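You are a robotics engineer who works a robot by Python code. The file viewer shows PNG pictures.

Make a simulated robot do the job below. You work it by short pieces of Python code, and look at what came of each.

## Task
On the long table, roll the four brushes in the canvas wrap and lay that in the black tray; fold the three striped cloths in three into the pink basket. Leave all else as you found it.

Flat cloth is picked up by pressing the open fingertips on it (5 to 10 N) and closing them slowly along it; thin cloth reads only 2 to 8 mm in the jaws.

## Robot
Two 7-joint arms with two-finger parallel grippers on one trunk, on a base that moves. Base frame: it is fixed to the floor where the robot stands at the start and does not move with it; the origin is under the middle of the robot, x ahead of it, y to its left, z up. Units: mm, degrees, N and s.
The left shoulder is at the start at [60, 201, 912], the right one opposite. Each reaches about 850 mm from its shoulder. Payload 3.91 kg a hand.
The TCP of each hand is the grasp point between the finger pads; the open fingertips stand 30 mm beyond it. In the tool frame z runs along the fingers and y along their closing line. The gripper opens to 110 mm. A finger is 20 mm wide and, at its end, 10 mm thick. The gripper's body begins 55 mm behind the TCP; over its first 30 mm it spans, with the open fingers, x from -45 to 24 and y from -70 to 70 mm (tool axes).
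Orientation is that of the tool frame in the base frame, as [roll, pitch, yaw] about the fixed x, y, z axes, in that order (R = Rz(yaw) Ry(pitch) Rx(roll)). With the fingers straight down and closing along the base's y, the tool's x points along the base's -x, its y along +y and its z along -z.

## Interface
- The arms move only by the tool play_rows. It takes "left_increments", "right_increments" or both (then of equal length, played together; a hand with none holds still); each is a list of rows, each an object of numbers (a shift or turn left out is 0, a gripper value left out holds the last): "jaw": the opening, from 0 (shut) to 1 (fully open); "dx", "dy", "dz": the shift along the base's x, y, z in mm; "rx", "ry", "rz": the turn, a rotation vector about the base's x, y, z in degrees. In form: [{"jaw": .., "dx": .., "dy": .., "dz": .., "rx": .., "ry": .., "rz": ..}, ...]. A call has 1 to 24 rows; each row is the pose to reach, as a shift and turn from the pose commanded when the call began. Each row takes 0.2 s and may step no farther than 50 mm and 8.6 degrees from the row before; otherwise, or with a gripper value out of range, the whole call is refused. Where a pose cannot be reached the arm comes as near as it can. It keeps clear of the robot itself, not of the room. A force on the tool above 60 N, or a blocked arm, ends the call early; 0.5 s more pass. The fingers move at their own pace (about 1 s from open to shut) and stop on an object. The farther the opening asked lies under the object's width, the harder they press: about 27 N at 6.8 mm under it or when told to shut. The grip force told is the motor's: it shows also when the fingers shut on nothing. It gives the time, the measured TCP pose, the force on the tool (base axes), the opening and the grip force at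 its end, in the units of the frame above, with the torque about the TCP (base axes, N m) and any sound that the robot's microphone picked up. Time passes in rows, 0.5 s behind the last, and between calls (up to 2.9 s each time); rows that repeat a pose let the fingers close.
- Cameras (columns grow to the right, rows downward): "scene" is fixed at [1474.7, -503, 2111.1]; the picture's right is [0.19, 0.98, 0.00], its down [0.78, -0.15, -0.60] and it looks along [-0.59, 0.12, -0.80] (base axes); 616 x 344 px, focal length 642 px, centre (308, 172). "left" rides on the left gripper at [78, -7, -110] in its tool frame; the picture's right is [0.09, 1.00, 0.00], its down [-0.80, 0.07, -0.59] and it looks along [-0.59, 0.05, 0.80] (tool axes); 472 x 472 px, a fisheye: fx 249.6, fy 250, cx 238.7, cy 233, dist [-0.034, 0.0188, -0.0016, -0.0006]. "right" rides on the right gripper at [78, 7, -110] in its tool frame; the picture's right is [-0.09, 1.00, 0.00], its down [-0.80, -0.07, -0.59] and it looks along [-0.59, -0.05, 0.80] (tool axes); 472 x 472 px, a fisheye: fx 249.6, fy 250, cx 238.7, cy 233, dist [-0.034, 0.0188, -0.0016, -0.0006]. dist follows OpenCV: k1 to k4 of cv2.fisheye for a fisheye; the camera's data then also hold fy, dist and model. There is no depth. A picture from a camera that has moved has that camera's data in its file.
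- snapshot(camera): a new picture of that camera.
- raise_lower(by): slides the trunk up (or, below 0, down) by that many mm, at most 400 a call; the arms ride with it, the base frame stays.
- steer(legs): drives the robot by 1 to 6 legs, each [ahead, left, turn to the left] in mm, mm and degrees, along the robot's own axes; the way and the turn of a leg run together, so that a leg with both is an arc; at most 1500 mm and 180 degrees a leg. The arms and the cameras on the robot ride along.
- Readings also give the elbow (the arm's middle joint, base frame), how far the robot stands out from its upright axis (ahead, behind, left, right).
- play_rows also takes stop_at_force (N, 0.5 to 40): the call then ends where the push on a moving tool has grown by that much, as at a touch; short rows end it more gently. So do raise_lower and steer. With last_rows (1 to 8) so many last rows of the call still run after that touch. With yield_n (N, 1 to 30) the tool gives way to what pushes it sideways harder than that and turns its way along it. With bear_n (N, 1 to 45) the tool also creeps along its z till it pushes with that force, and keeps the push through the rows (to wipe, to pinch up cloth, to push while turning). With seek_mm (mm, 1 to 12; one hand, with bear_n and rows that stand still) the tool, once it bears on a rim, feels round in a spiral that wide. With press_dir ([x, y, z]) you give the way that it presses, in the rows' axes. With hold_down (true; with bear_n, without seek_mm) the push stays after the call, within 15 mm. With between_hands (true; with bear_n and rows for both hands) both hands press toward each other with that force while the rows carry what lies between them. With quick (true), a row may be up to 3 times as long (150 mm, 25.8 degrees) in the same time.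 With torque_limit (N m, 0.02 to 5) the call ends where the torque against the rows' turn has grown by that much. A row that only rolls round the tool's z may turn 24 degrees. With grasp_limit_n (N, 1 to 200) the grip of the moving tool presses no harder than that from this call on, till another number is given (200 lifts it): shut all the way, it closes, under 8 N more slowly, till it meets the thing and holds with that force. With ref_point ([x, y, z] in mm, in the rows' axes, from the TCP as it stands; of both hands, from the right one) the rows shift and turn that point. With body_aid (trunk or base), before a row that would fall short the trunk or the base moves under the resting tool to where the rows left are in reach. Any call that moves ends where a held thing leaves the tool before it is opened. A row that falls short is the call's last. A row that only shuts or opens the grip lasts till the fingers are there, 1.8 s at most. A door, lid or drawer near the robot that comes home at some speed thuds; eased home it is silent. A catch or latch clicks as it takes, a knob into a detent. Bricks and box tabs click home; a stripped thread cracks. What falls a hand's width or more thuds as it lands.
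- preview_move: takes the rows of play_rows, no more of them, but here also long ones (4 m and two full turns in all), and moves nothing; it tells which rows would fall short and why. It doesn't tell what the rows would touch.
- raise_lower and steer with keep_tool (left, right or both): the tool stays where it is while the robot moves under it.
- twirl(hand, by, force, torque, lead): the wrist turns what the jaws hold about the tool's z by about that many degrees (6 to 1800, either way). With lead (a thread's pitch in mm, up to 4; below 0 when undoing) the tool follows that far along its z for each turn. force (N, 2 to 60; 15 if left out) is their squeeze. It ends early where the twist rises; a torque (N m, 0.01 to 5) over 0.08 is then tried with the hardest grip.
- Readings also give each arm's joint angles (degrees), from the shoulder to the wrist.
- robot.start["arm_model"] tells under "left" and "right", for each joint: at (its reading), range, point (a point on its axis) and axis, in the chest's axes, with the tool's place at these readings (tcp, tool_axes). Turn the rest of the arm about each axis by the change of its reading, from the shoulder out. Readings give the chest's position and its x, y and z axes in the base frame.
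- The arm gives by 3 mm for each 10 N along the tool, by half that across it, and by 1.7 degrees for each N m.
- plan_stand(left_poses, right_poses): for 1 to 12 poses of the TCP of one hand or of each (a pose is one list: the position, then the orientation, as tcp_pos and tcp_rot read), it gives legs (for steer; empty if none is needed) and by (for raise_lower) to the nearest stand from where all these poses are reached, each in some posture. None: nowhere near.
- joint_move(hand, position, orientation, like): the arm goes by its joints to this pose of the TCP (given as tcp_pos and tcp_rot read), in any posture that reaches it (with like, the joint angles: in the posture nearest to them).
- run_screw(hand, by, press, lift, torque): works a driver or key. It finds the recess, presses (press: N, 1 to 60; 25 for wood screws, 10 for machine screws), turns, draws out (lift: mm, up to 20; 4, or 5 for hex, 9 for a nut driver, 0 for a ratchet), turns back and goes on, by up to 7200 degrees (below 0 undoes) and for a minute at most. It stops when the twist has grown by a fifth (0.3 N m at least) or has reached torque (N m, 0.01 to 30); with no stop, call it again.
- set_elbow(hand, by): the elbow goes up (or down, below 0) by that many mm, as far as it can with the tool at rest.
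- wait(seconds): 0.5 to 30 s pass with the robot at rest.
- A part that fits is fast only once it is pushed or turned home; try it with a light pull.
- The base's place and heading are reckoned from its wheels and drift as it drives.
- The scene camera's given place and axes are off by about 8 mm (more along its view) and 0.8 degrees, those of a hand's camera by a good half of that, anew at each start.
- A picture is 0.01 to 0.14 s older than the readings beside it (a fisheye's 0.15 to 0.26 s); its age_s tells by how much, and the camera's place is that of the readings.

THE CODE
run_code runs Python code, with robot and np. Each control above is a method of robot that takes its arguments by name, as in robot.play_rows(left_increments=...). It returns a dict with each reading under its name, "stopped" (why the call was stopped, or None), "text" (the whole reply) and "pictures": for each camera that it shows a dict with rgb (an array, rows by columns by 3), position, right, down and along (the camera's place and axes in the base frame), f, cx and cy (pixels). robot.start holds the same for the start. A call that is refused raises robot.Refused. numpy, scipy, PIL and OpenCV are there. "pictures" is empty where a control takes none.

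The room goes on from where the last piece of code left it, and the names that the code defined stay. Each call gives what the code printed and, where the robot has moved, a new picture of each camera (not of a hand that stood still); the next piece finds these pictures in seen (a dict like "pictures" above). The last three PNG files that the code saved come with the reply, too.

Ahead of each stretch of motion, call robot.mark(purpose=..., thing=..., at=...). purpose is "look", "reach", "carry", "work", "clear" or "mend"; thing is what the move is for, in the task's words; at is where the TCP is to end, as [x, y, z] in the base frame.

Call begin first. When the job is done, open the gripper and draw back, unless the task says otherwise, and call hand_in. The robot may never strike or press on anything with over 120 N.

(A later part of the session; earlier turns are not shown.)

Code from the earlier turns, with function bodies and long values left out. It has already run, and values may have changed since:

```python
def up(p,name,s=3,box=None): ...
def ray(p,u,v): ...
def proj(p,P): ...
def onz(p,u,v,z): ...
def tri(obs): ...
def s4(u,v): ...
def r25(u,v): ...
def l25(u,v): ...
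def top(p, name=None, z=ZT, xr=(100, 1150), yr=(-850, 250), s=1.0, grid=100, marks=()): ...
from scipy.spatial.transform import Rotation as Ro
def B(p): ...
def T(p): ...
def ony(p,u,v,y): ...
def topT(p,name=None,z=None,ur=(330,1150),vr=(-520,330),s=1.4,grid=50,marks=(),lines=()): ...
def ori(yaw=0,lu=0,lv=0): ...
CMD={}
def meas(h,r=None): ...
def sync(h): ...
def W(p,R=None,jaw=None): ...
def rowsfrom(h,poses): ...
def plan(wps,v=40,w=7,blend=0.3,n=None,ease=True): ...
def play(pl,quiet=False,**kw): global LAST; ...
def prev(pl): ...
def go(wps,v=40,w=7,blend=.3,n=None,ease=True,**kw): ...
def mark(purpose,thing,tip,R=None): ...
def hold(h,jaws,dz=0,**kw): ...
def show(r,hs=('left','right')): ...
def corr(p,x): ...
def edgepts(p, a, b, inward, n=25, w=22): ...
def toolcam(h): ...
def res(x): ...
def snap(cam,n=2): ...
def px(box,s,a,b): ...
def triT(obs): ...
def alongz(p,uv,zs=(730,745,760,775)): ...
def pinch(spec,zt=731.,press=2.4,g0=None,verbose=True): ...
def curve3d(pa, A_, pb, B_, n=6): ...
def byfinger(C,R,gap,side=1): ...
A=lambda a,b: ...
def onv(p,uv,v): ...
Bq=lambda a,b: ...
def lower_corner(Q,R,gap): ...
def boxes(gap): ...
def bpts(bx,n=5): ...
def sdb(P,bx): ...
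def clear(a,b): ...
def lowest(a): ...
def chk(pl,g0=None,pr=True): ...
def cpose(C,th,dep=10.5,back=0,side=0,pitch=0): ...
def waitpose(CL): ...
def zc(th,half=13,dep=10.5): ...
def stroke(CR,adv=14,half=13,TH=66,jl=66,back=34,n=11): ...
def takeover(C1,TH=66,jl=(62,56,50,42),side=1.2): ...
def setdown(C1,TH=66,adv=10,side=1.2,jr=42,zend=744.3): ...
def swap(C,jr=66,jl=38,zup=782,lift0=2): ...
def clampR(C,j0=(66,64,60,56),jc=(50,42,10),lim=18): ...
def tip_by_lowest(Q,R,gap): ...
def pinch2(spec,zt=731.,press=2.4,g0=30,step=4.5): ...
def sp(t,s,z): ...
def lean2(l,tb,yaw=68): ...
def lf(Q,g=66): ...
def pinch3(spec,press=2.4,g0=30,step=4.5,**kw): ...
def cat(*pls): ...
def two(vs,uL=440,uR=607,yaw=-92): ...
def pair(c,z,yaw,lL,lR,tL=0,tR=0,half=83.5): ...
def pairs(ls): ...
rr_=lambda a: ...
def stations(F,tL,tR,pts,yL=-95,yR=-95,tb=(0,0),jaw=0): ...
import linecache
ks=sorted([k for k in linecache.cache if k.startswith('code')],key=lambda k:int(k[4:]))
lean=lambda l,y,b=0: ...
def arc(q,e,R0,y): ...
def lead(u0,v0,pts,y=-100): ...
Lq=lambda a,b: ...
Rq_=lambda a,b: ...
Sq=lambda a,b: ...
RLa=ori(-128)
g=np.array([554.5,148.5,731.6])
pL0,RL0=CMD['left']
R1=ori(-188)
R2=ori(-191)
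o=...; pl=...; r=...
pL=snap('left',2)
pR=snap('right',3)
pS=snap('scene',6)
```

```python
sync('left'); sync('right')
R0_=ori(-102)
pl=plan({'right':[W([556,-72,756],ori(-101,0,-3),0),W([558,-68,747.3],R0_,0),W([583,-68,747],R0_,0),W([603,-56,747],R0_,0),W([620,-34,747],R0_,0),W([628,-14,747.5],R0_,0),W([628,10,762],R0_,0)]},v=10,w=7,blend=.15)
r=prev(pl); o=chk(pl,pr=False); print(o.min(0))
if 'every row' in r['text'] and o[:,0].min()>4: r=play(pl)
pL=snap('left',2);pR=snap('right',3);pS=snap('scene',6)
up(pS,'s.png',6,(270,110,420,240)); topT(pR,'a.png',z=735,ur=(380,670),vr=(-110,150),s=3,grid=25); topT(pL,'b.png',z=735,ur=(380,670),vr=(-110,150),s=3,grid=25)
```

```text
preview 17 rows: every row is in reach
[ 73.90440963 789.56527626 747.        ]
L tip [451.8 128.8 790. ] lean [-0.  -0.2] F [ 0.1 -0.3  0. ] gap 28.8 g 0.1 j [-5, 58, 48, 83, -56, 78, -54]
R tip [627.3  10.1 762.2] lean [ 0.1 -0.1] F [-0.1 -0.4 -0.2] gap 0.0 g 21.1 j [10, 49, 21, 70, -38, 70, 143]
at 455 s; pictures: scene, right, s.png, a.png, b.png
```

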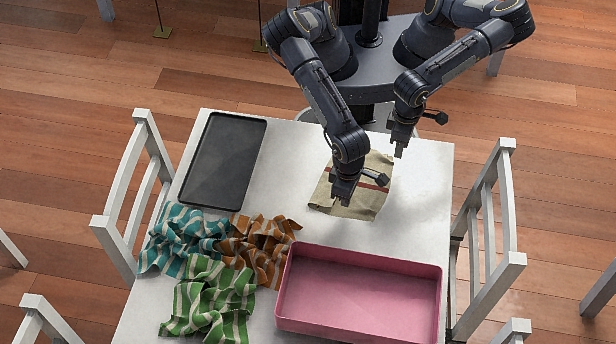

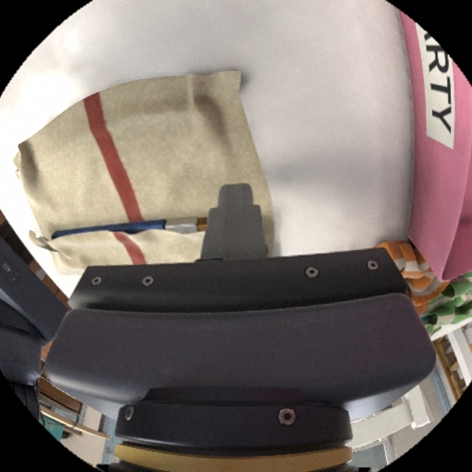

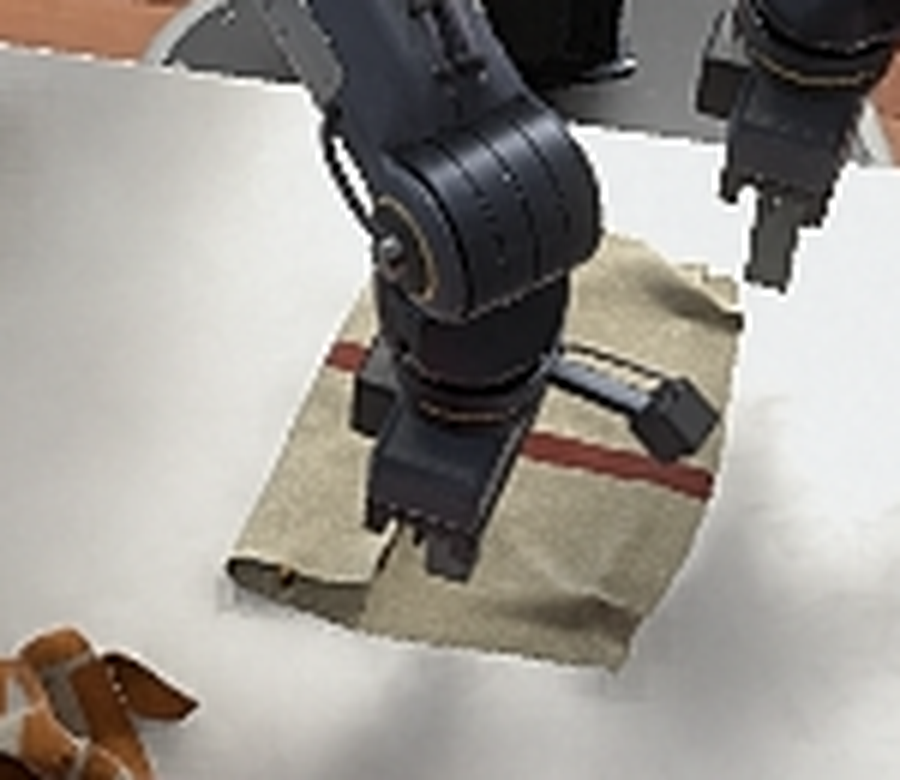

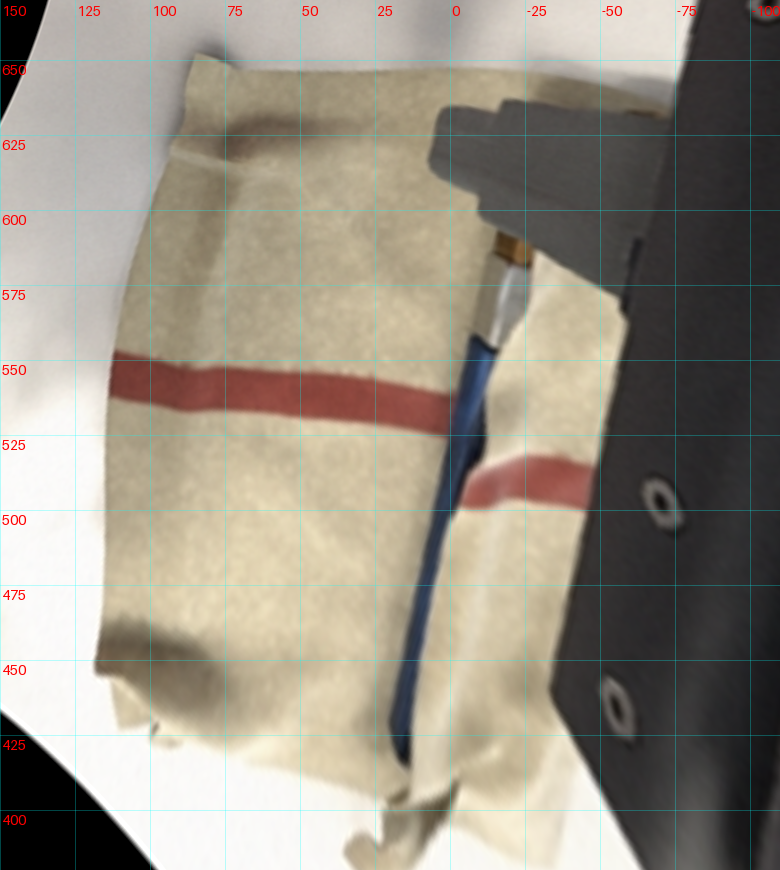

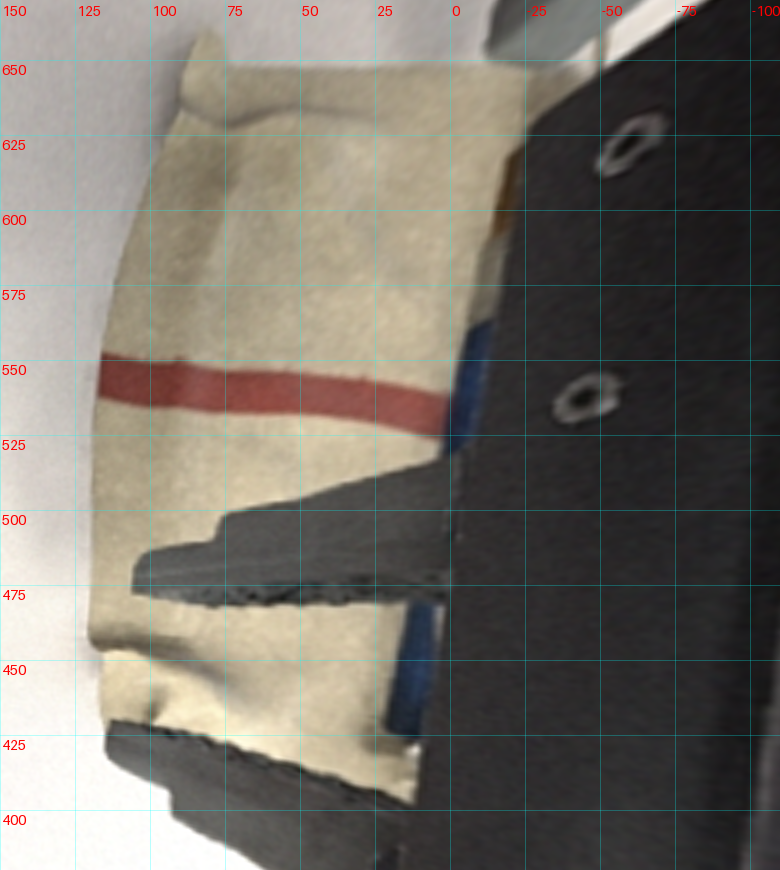

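```python
sync('left'); sync('right')
aa=np.array([np.cos(np.radians(-11.3)),np.sin(np.radians(-11.3)),0]); ee=np.array([-aa[1],aa[0],0])
RLa=ori(-93); RRa=ori(-106)
pp=pinch3({'left':(465,117,731.,RLa,1),'right':(611,92.5,731.,RRa,-1)},g0=29)
mark('reach','canvas wrap',[611,92,731],RRa)
pa=plan({'left':[W([451,122,772],ori(-96),29),W(pp['left'][0][0]+[0,0,22],RLa,29),W(pp['left'][0][0]+[0,0,7],RLa,29)],
         'right':[W([626,55,766],ori(-104),22),W(pp['right'][0][0]+[0,0,22],RRa,29),W(pp['right'][0][0]+[0,0,7],RRa,29)]},v=20,w=6,blend=.2)
print(chk(cat(pa,pp),pr=False).min(0))
r=play(cat(pa,pp),grasp_limit_n=200)
if min(r['left_finger_gap'],r['right_finger_gap'])>1.3:
    F=np.array([525,2,731.]); qL,qR=CMD['left'][0]-F,CMD['right'][0]-F; print(qL@aa,qL@ee,qR@aa,qR@ee)
    pts=[(88,22,-3),(58,51,-10),(18,66,-18),(-22,59,-28),(-50,38,-36),(-65,23,-41)]
    w={'left':[],'right':[]}
    for i,(s,z,l) in enumerate(pts):
        f=min(1,(i+1)/4)
        w['left'].append(W(F+(qL@aa+1*f)*aa+s*ee+[0,0,z],lean(l,-93-6*f,3*f),0))
        w['right'].append(W(F+(qR@aa-2*f)*aa+1.05*s*ee+[0,0,z*(1.05 if i<4 else 1)],lean(l,-106+3*f,0),0))
    pl=plan(w,v=15,w=6,blend=.2); r=prev(pl); o=chk(pl,pr=False); print(o.min(0))
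    if 'every row' in r['text'] and o[:,0].min()>5:
        mark('work','canvas wrap',pl['left'][-1][0],pl['left'][-1][1]); r=play(pl)
pL=snap('left',2);pR=snap('right',2);pS=snap('scene',5)
up(pR,'a.png',3,(10,60,340,280)); up(pL,'c.png',3,(130,60,460,280)); up(pS,'s.png',6,(270,110,420,240))
```

```text
[ 25.9069767 728.48      728.48     ]
L tip [462.8 116.7 731. ] lean [0.  0.1] F [-1.9  0.2  6.9] gap 2.9 g 2.5 j [-7, 64, 43, 82, -59, 72, -46]
R tip [613.4  92.5 731.2] lean [-0.3  0.1] F [ 1.5 -1.1  6.2] gap 7.0 g 16.3 j [1, 58, 19, 65, -39, 68, 155]
-82.8549747842898 100.79738277680798 68.09469066128788 105.47408724037993
preview 17 rows: every row is in reach
[ 26.18654133 734.88772484 735.22535348]
L tip [431.9 -45.8 753.6] lean [-12.7 -40. ] F [ 2.4 -0.2 -0.4] gap 1.9 g 27.3 j [-52, 83, 29, 56, -68, 101, -32]
R tip [576.9 -78.  754.1] lean [ -9.9 -40.2] F [-0.  -0.4 -0.1] gap 7.0 g 16.2 j [61, 40, 48, 100, -10, 38, 104]
at 463 s; pictures: scene, right, left, a.png, c.png, s.png
```

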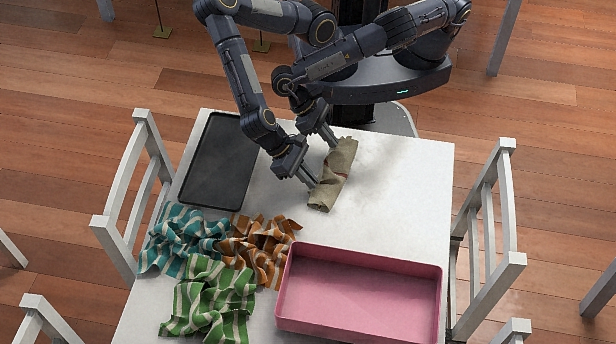

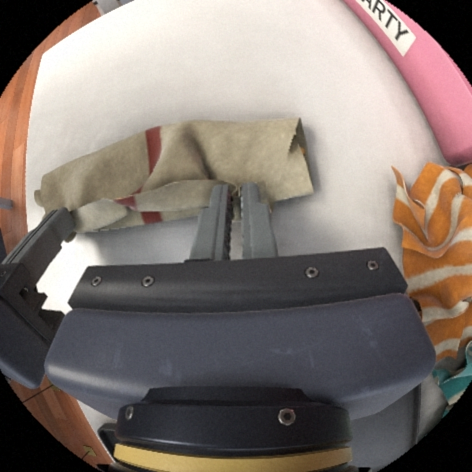

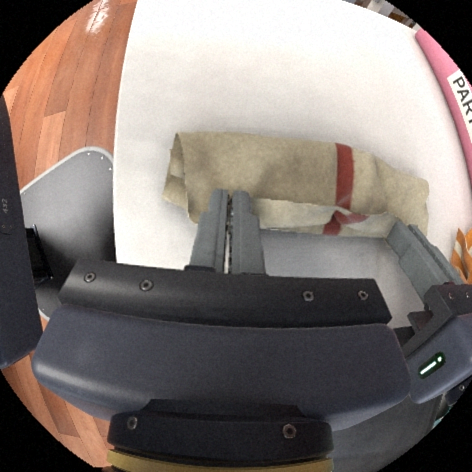

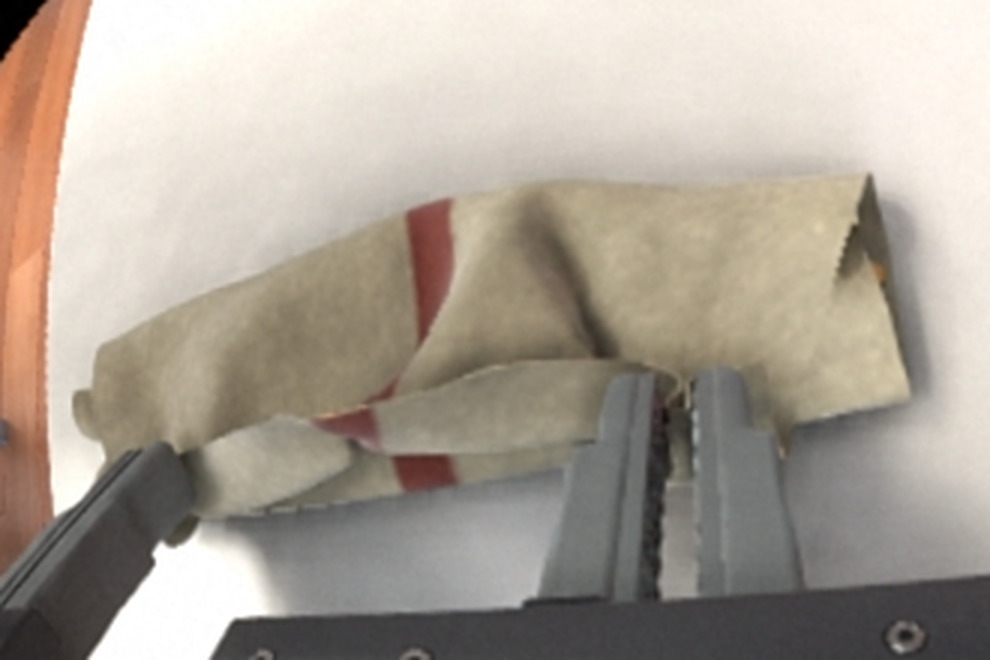

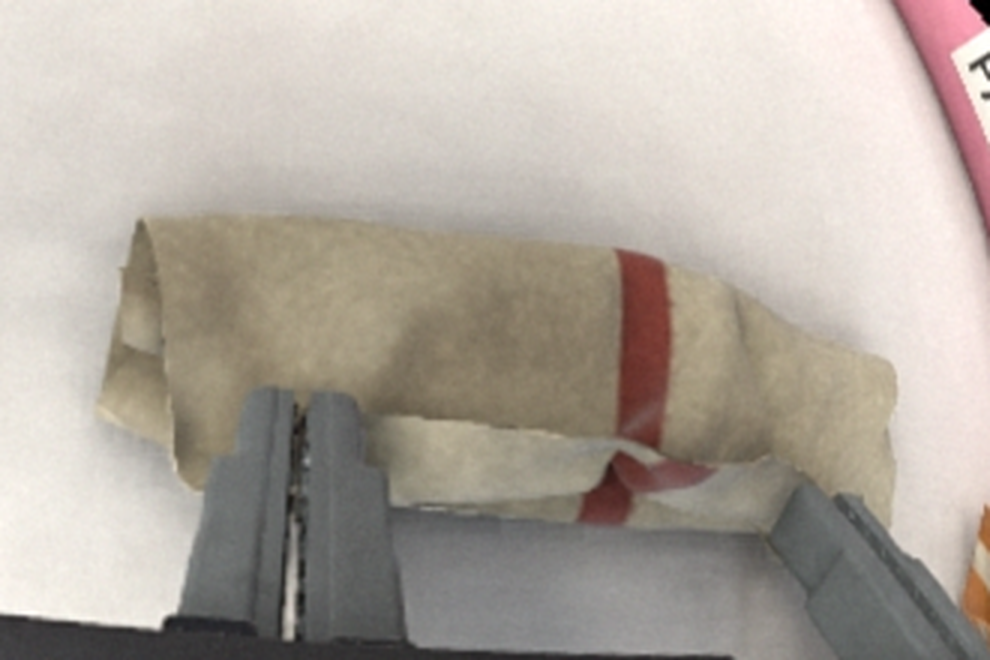

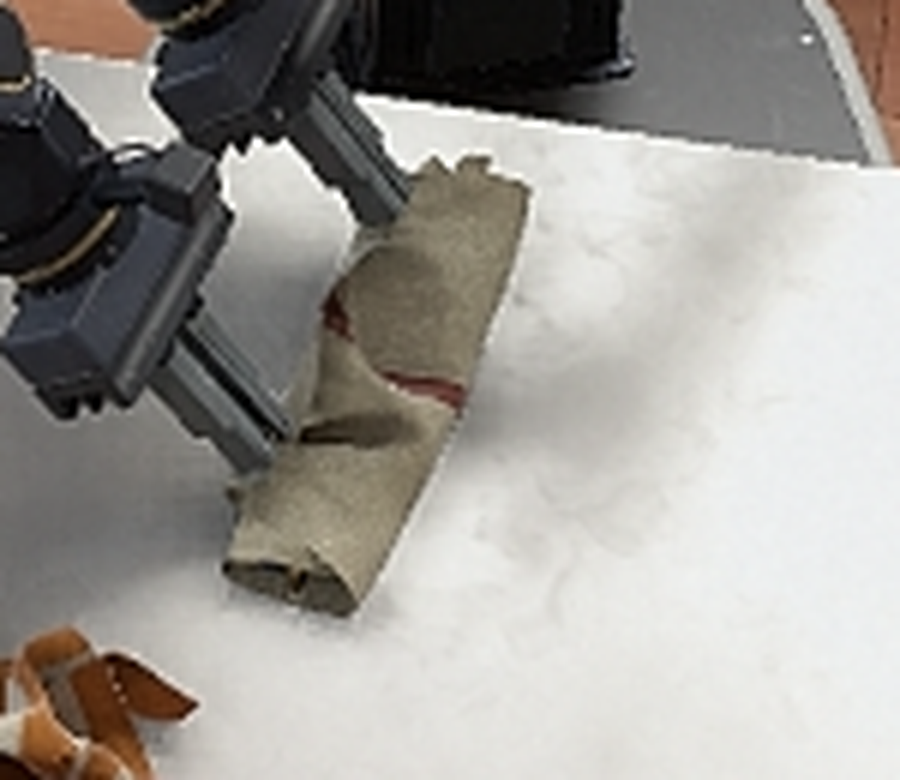

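```python
Lq=lambda a,b:(pL,px((130,60),3,a,b)); Rq_=lambda a,b:(pR,px((10,60),3,a,b)); Sq=lambda a,b:(pS,px((270,110),6,a,b))
for n,o in dict(left=[Lq(640,254),Rq_(430,205)],right=[Lq(602,523),Rq_(430,487)],edge1=[Lq(612,452),Rq_(313,420)],edge2=[Lq(718,468),Rq_(372,406)],farcorner=[Rq_(908,398),Sq(226,566)],farleft=[Rq_(870,175),Sq(352,612)],nearleft=[Lq(143,218),Sq(527,188)],nearright=[Lq(98,412),Sq(420,170)]).items(): print(n,triT(o))
topT(pS,'a.png',z=748,ur=(370,690),vr=(-130,80),s=3,grid=25)
topT(pR,'b.png',z=748,ur=(370,690),vr=(-130,80),s=3,grid=25)
topT(pL,'c.png',z=748,ur=(370,690),vr=(-130,80),s=3,grid=25)
```

```text
left (array([530.3,  -3.7, 751.9]), [1.4, 1.4])
right (array([511.7, -74.2, 740.8]), [0.8, 0.8])
edge1 (array([498.9, -58.9, 771.7]), [0.4, 0.4])
edge2 (array([519.4, -65.3, 783.2]), [0.7, 0.7])
farcorner (array([630.2, -86.8, 735.3]), [1.0, 1.0])
farleft (array([643.4, -27.6, 736.9]), [1.0, 1.0])
nearleft (array([400.5,  12.9, 744. ]), [0.4, 0.4])
nearright (array([387.7, -36. , 732.3]), [2.4, 2.4])
at 463 s; pictures: a.png, b.png, c.png
```

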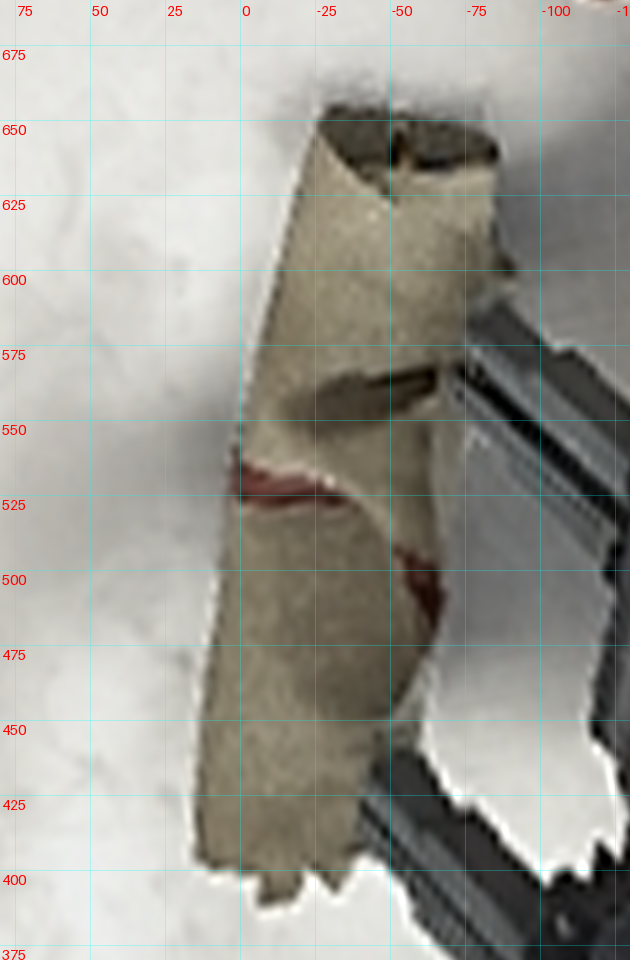

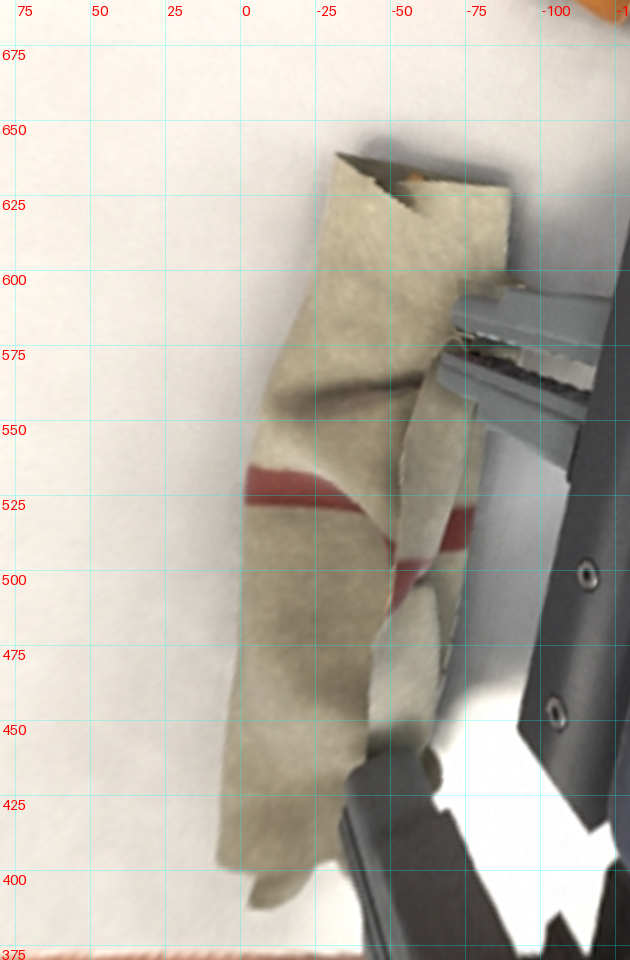

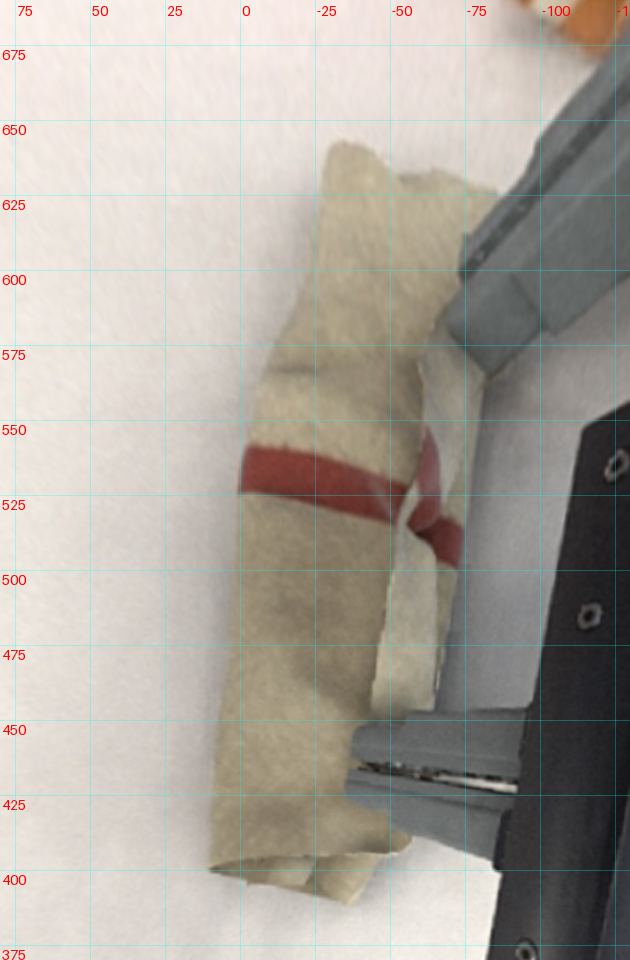

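```python
sync('left'); sync('right')
(pL0,RL0),(pR0,RR0)=CMD['left'],CMD['right']
mark('clear','canvas wrap',pR0+[0,10,45],RR0)
r=play({'left':[(pL0+[0,-1,0],RL0,17)],'right':[(pR0+[0,-1,0],RR0,22)]},quiet=True)
pl=plan({'left':[W(pL0+[-2,-12,18],RL0,17),W(pL0+[2,-8,44],lean(-24,-100),10),W([442,-32,802],lean(-10,-100),0)],
         'right':[W(pR0+[-2,-12,18],RR0,22),W(pR0+[2,-8,44],lean(-24,-101),12),W([584,-62,802],lean(-10,-101),0)]},v=18,w=7,blend=.25)
o=chk(pl,pr=False); print(o.min(0),len(pl['left'])); r=prev(pl)
if 'every row' in r['text'] and o[:,0].min()>4: r=play(pl)
pL=snap('left',3);pR=snap('right',3);pS=snap('scene',6)
up(pR,'a.png',3.6,(20,80,310,260)); up(pL,'c.png',3.6,(150,80,440,260)); up(pS,'s.png',6,(270,110,420,240))
```

```text
[ 24.67083244 752.88972006 754.43343044] 8
preview 8 rows: every row is in reach
L tip [442.1 -32.5 803.1] lean [-1.8 -9.6] F [ 0.6 -0.4 -0.2] gap 0.0 g 21.1 j [-32, 70, 45, 67, -59, 89, -40]
R tip [584.7 -62.4 802.5] lean [-1.9 -9.8] F [ 0.2  0.1 -0.3] gap 0.0 g 21.2 j [29, 33, 32, 88, -32, 61, 135]
at 466 s; pictures: scene, right, left, a.png, c.png, s.png
```

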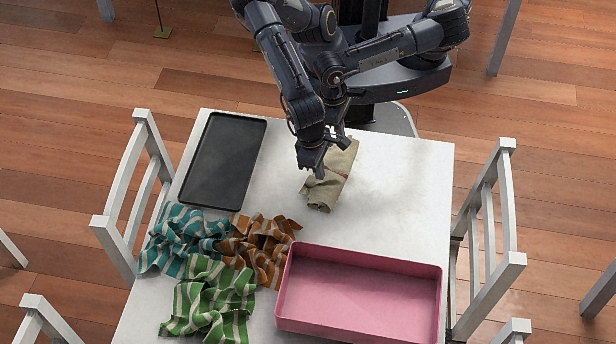

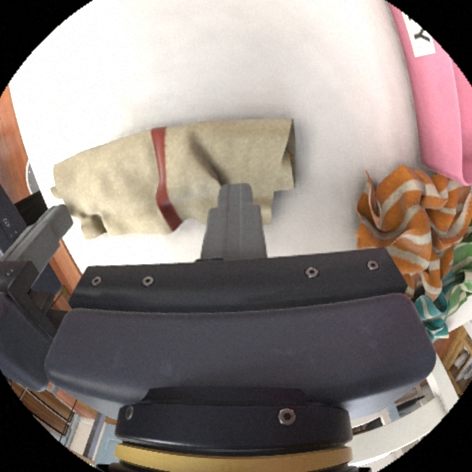

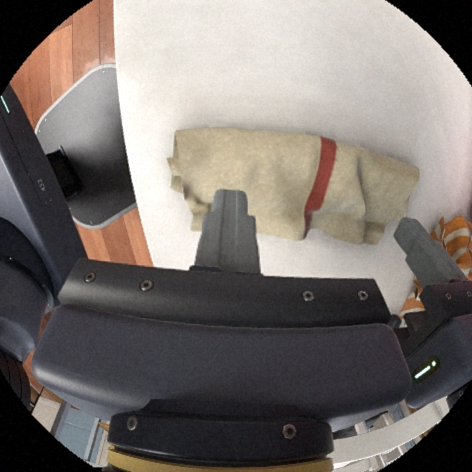

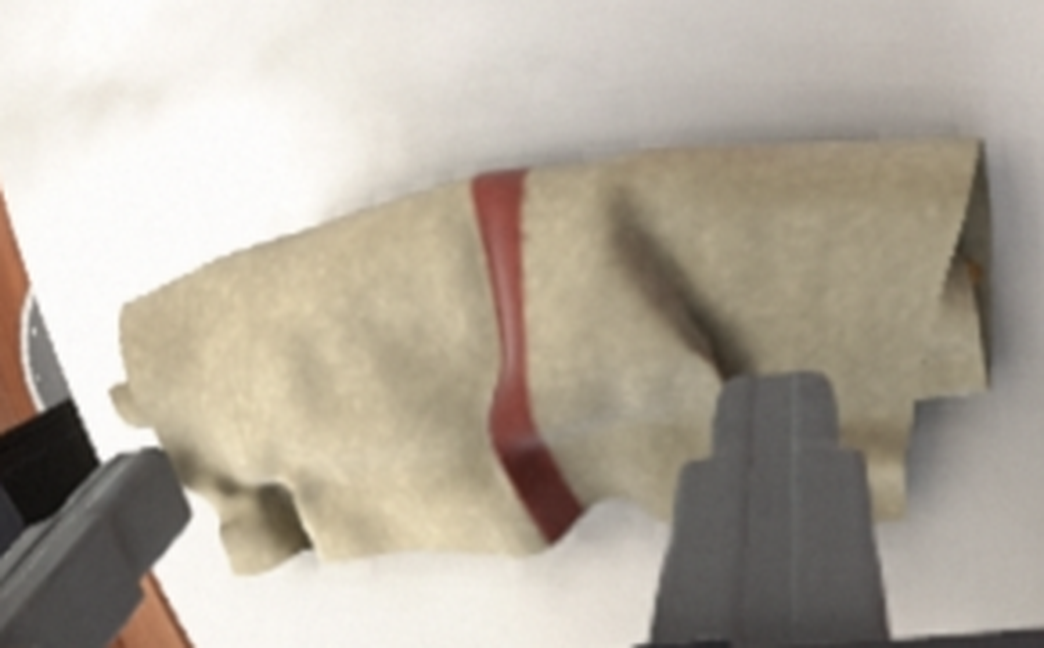

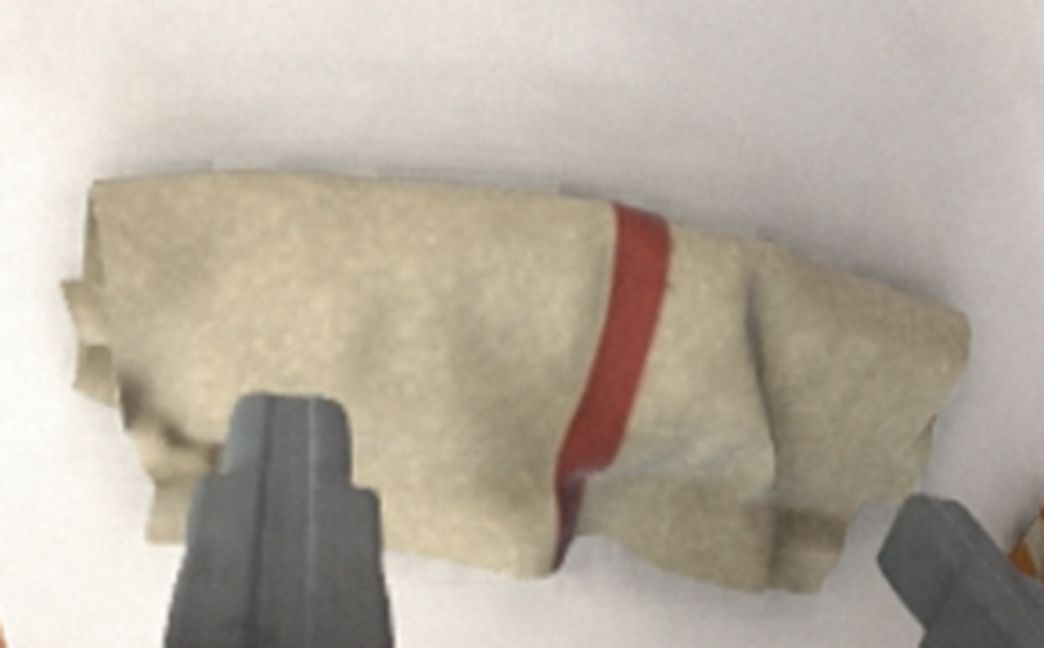

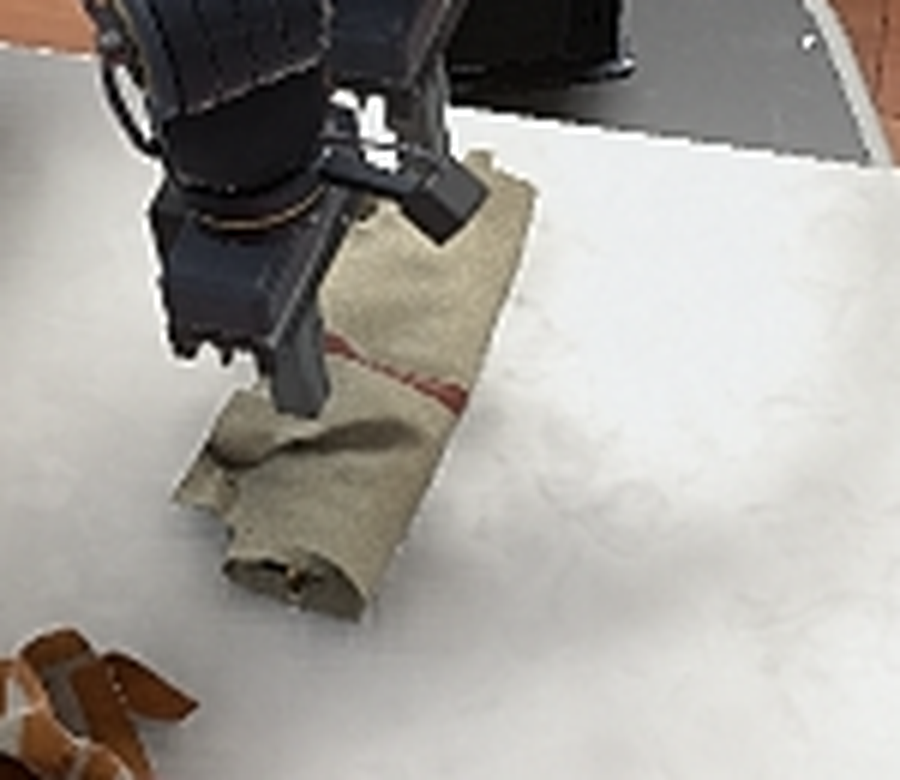

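```python
Lq=lambda a,b:(pL,px((150,80),3.6,a,b)); Rq_=lambda a,b:(pR,px((20,80),3.6,a,b)); Sq=lambda a,b:(pS,px((270,110),6,a,b))
for n,o in dict(left1=[Lq(615,205),Rq_(473,180)],left2=[Lq(668,222),Rq_(527,171)],tab1=[Lq(553,570),Rq_(548,543)],tab2=[Lq(580,538),Rq_(582,512)],kink=[Lq(560,465),Rq_(492,420)],kink2=[Lq(615,468),Rq_(533,430)],fartab=[Lq(822,590),Rq_(903,517)],neartab=[Lq(148,540),Rq_(235,573)],farright=[Rq_(988,388),Sq(224,568)],farleft=[Rq_(982,140),Sq(360,615)],nearleft=[Lq(93,183),Sq(535,192)]).items(): print(n,triT(o))
topT(pS,'a.png',z=742,ur=(370,690),vr=(-130,80),s=3,grid=25)
topT(pR,'b.png',z=745,ur=(370,690),vr=(-130,80),s=3,grid=25)
topT(pL,'c.png',z=745,ur=(370,690),vr=(-130,80),s=3,grid=25)
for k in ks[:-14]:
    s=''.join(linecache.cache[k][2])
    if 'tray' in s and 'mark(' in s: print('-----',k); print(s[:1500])
```

```text
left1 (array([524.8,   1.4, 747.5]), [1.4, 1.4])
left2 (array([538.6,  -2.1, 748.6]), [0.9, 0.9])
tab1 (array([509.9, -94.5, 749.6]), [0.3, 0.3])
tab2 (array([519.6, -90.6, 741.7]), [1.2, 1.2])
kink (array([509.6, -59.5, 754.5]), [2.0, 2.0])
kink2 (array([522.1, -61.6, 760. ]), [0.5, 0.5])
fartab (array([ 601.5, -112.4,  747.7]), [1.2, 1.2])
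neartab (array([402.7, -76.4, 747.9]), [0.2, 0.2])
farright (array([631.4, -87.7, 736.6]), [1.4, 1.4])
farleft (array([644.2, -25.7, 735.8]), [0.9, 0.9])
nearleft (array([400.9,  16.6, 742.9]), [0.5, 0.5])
at 466 s; pictures: a.png, b.png, c.png
```

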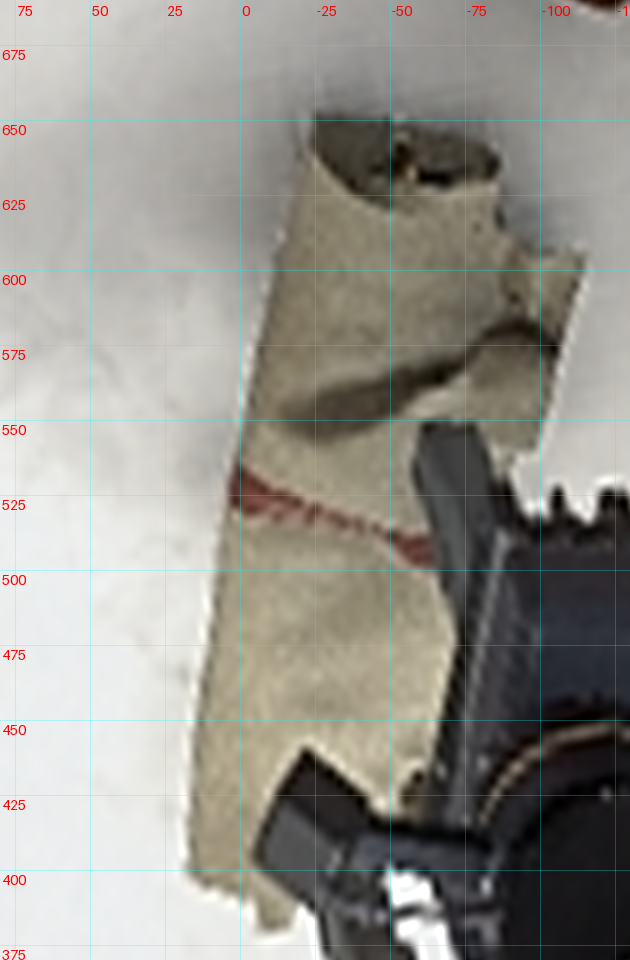

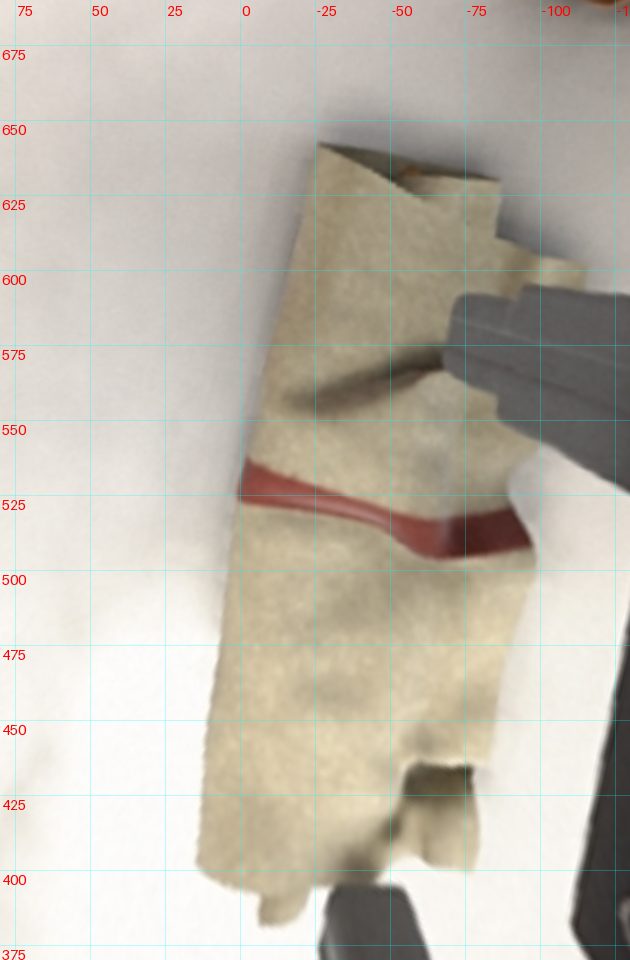

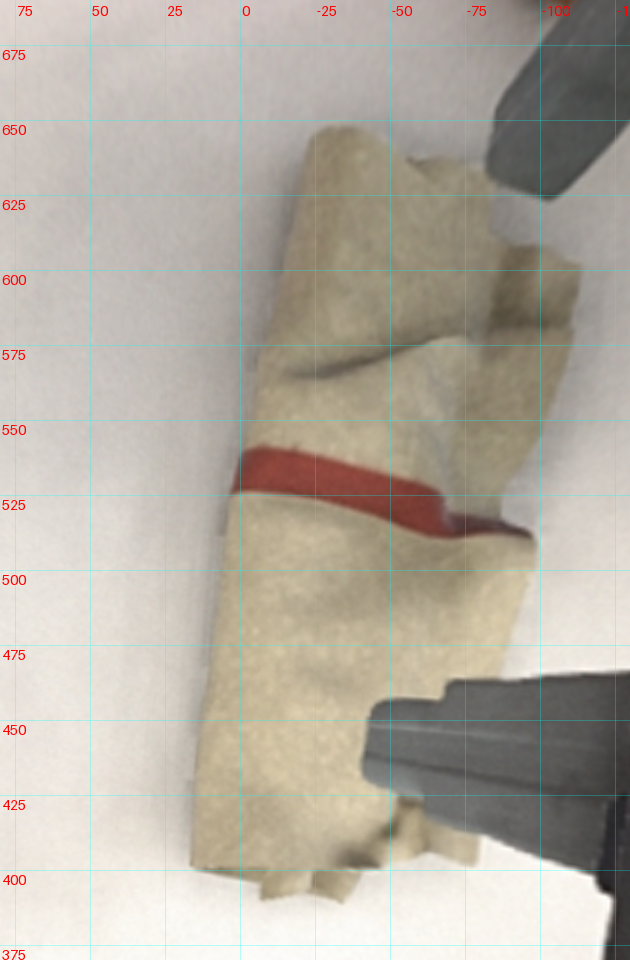

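```python
sync('left'); sync('right')
aa=np.array([np.cos(np.radians(-11)),np.sin(np.radians(-11)),0]); ee=np.array([-aa[1],aa[0],0])
C=np.array([522,-35.5,0.]); Rc=ori(-11)
mark('reach','canvas wrap',C+[0,0,732],Rc)
pa=plan({'left':[W([430,70,830],ori(-85),0),W([400,150,850],ori(-60),0),W([385,190,860],ori(-40),0)],
         'right':[W([575,-50,806],ori(-88),10),W([550,0,800],ori(-48),55),W(C+55*ee+[0,0,778],Rc,82)]},v=36,w=8,blend=.3)
o=chk(pa,pr=False); print(o.min(0),len(pa['left'])); r=prev(pa)
if 'every row' in r['text'] and o[:,0].min()>4:
    r=play(pa,quiet=True)
    pb=plan({'right':[W(C+52*ee+[0,0,754],Rc,82),W(C+20*ee+[0,0,751.5],Rc,82),W(C+2*ee+[0,0,750],Rc,82),W(C+[0,0,732],Rc,82)]},v=13,blend=.12)
    o=chk(pb,pr=False); print(o.min(0)); r=prev(pb)
    if 'every row' in r['text'] and o[:,0].min()>4: r=play(pb)
pL=snap('left',2);pR=snap('right',2);pS=snap('scene',6)
up(pR,'a.png',3,(90,30,390,280)); up(pL,'c.png',3,(130,130,460,350)); up(pS,'s.png',6,(270,110,420,240))
```

```text
[ 27.30576237 806.29670229 778.        ] 15
preview 15 rows: every row is in reach
[ 85.72165013 860.         732.        ]
preview 9 rows: every row is in reach
L tip [384.6 190.3 859.7] lean [ 0.1 -0.2] F [ 0.2 -0.2 -0.1] gap 0.0 g 20.9 j [0, 37, 44, 95, -41, 77, -4]
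R tip [520.8 -34.9 731.5] lean [0.1 0.3] F [-0.1 -0.4 -0.2] gap 83.2 g 0.0 j [30, 42, 42, 101, -55, 63, 71]
at 472 s; pictures: scene, right, left, a.png, c.png, s.png
```

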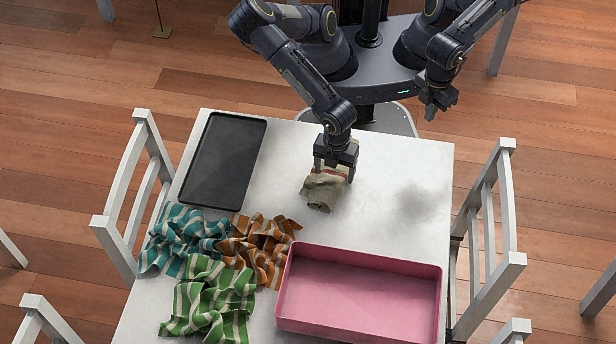

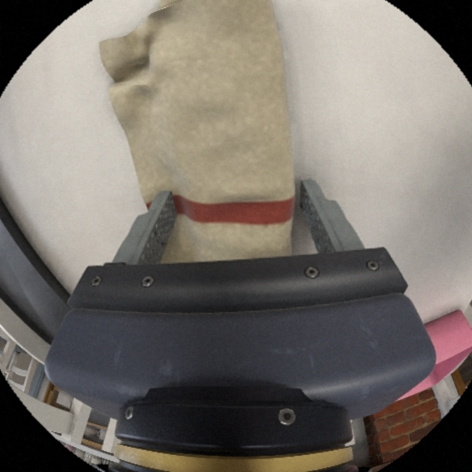

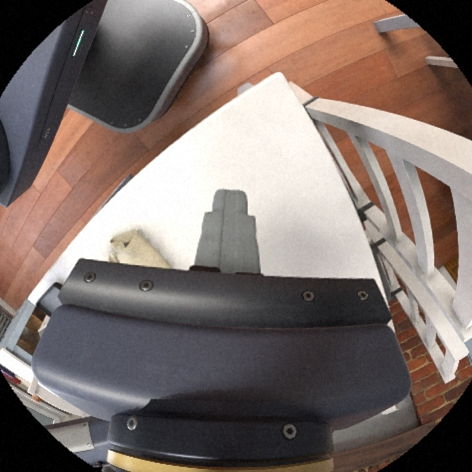

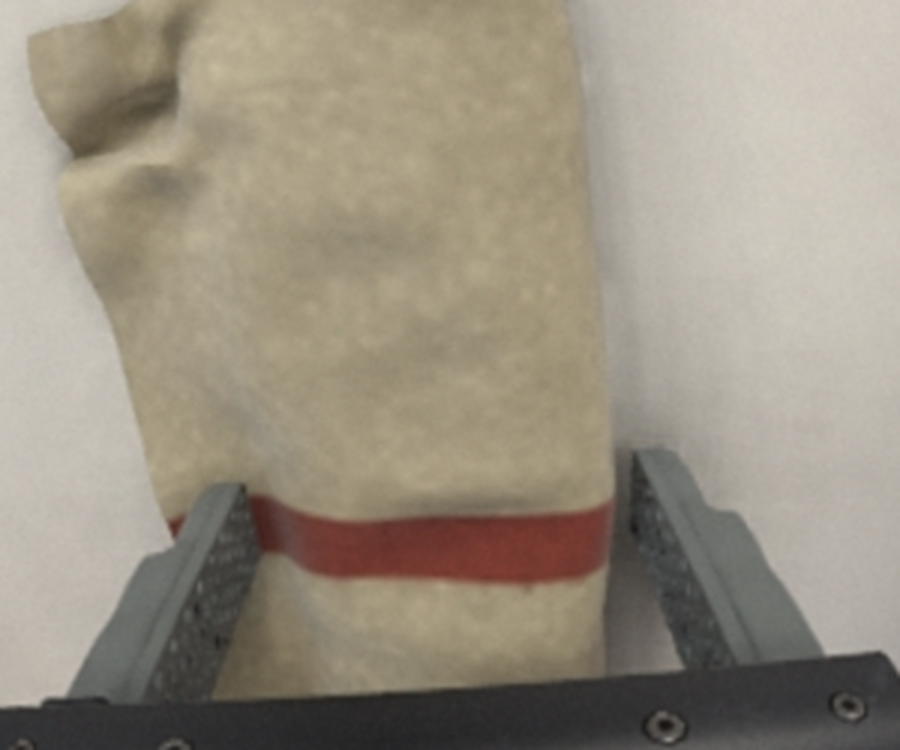

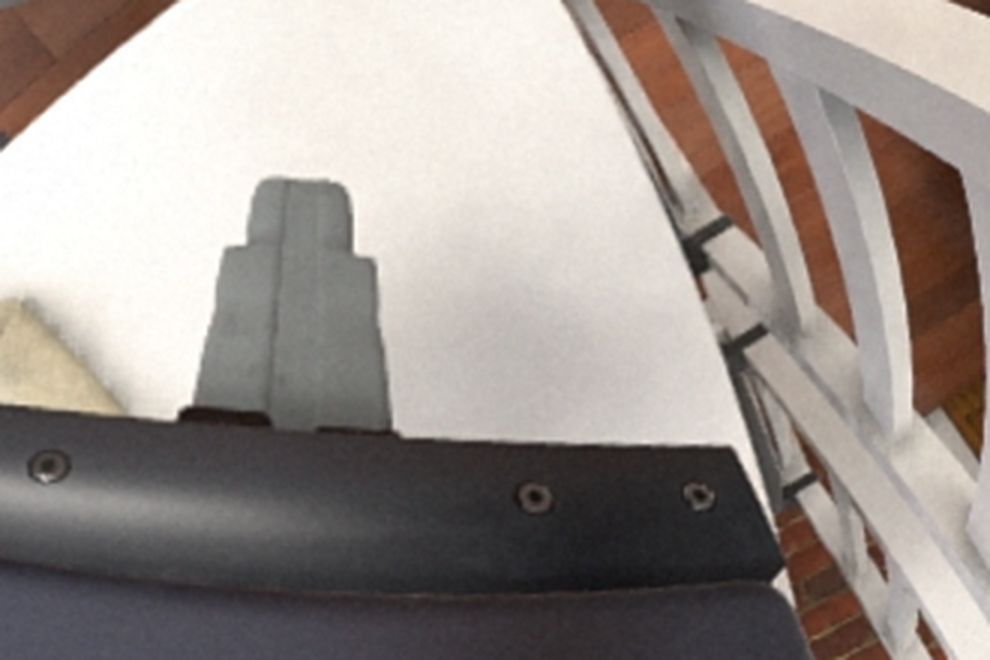

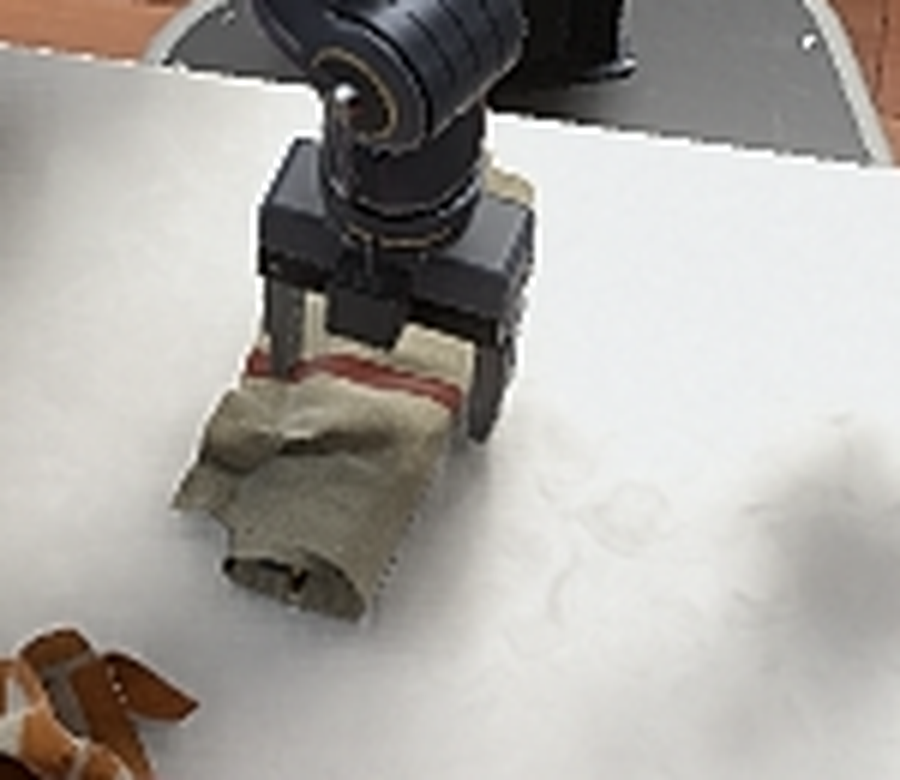

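```python
sync('right')
C2=np.array([522,-33,732.8])
r=play({'right':[(C2+[0,-1,0],Rc,70),(C2,Rc,58),(C2+[0,0,-.5],Rc,48),(C2+[0,0,-.7],Rc,20),(C2+[0,0,-.7],Rc,20)]})
pR=snap('right',2);pS=snap('scene',6)
up(pR,'a.png',3,(90,0,390,280)); up(pS,'s.png',9,(280,125,380,225))
```

```text
L tip [384.4 191.2 859.5] lean [ 0.1 -0.1] F [ 0.1 -0.2 -0.2] gap 0.0 g 21.2 j [0, 37, 44, 95, -41, 77, -4]
R tip [521.9 -28.5 732.9] lean [-0.2 -1. ] F [ 0.9  4.8 -0.5] gap 25.3 g 20.0 j [30, 42, 43, 101, -55, 62, 71]
at 480 s; pictures: scene, right, a.png, s.png
```

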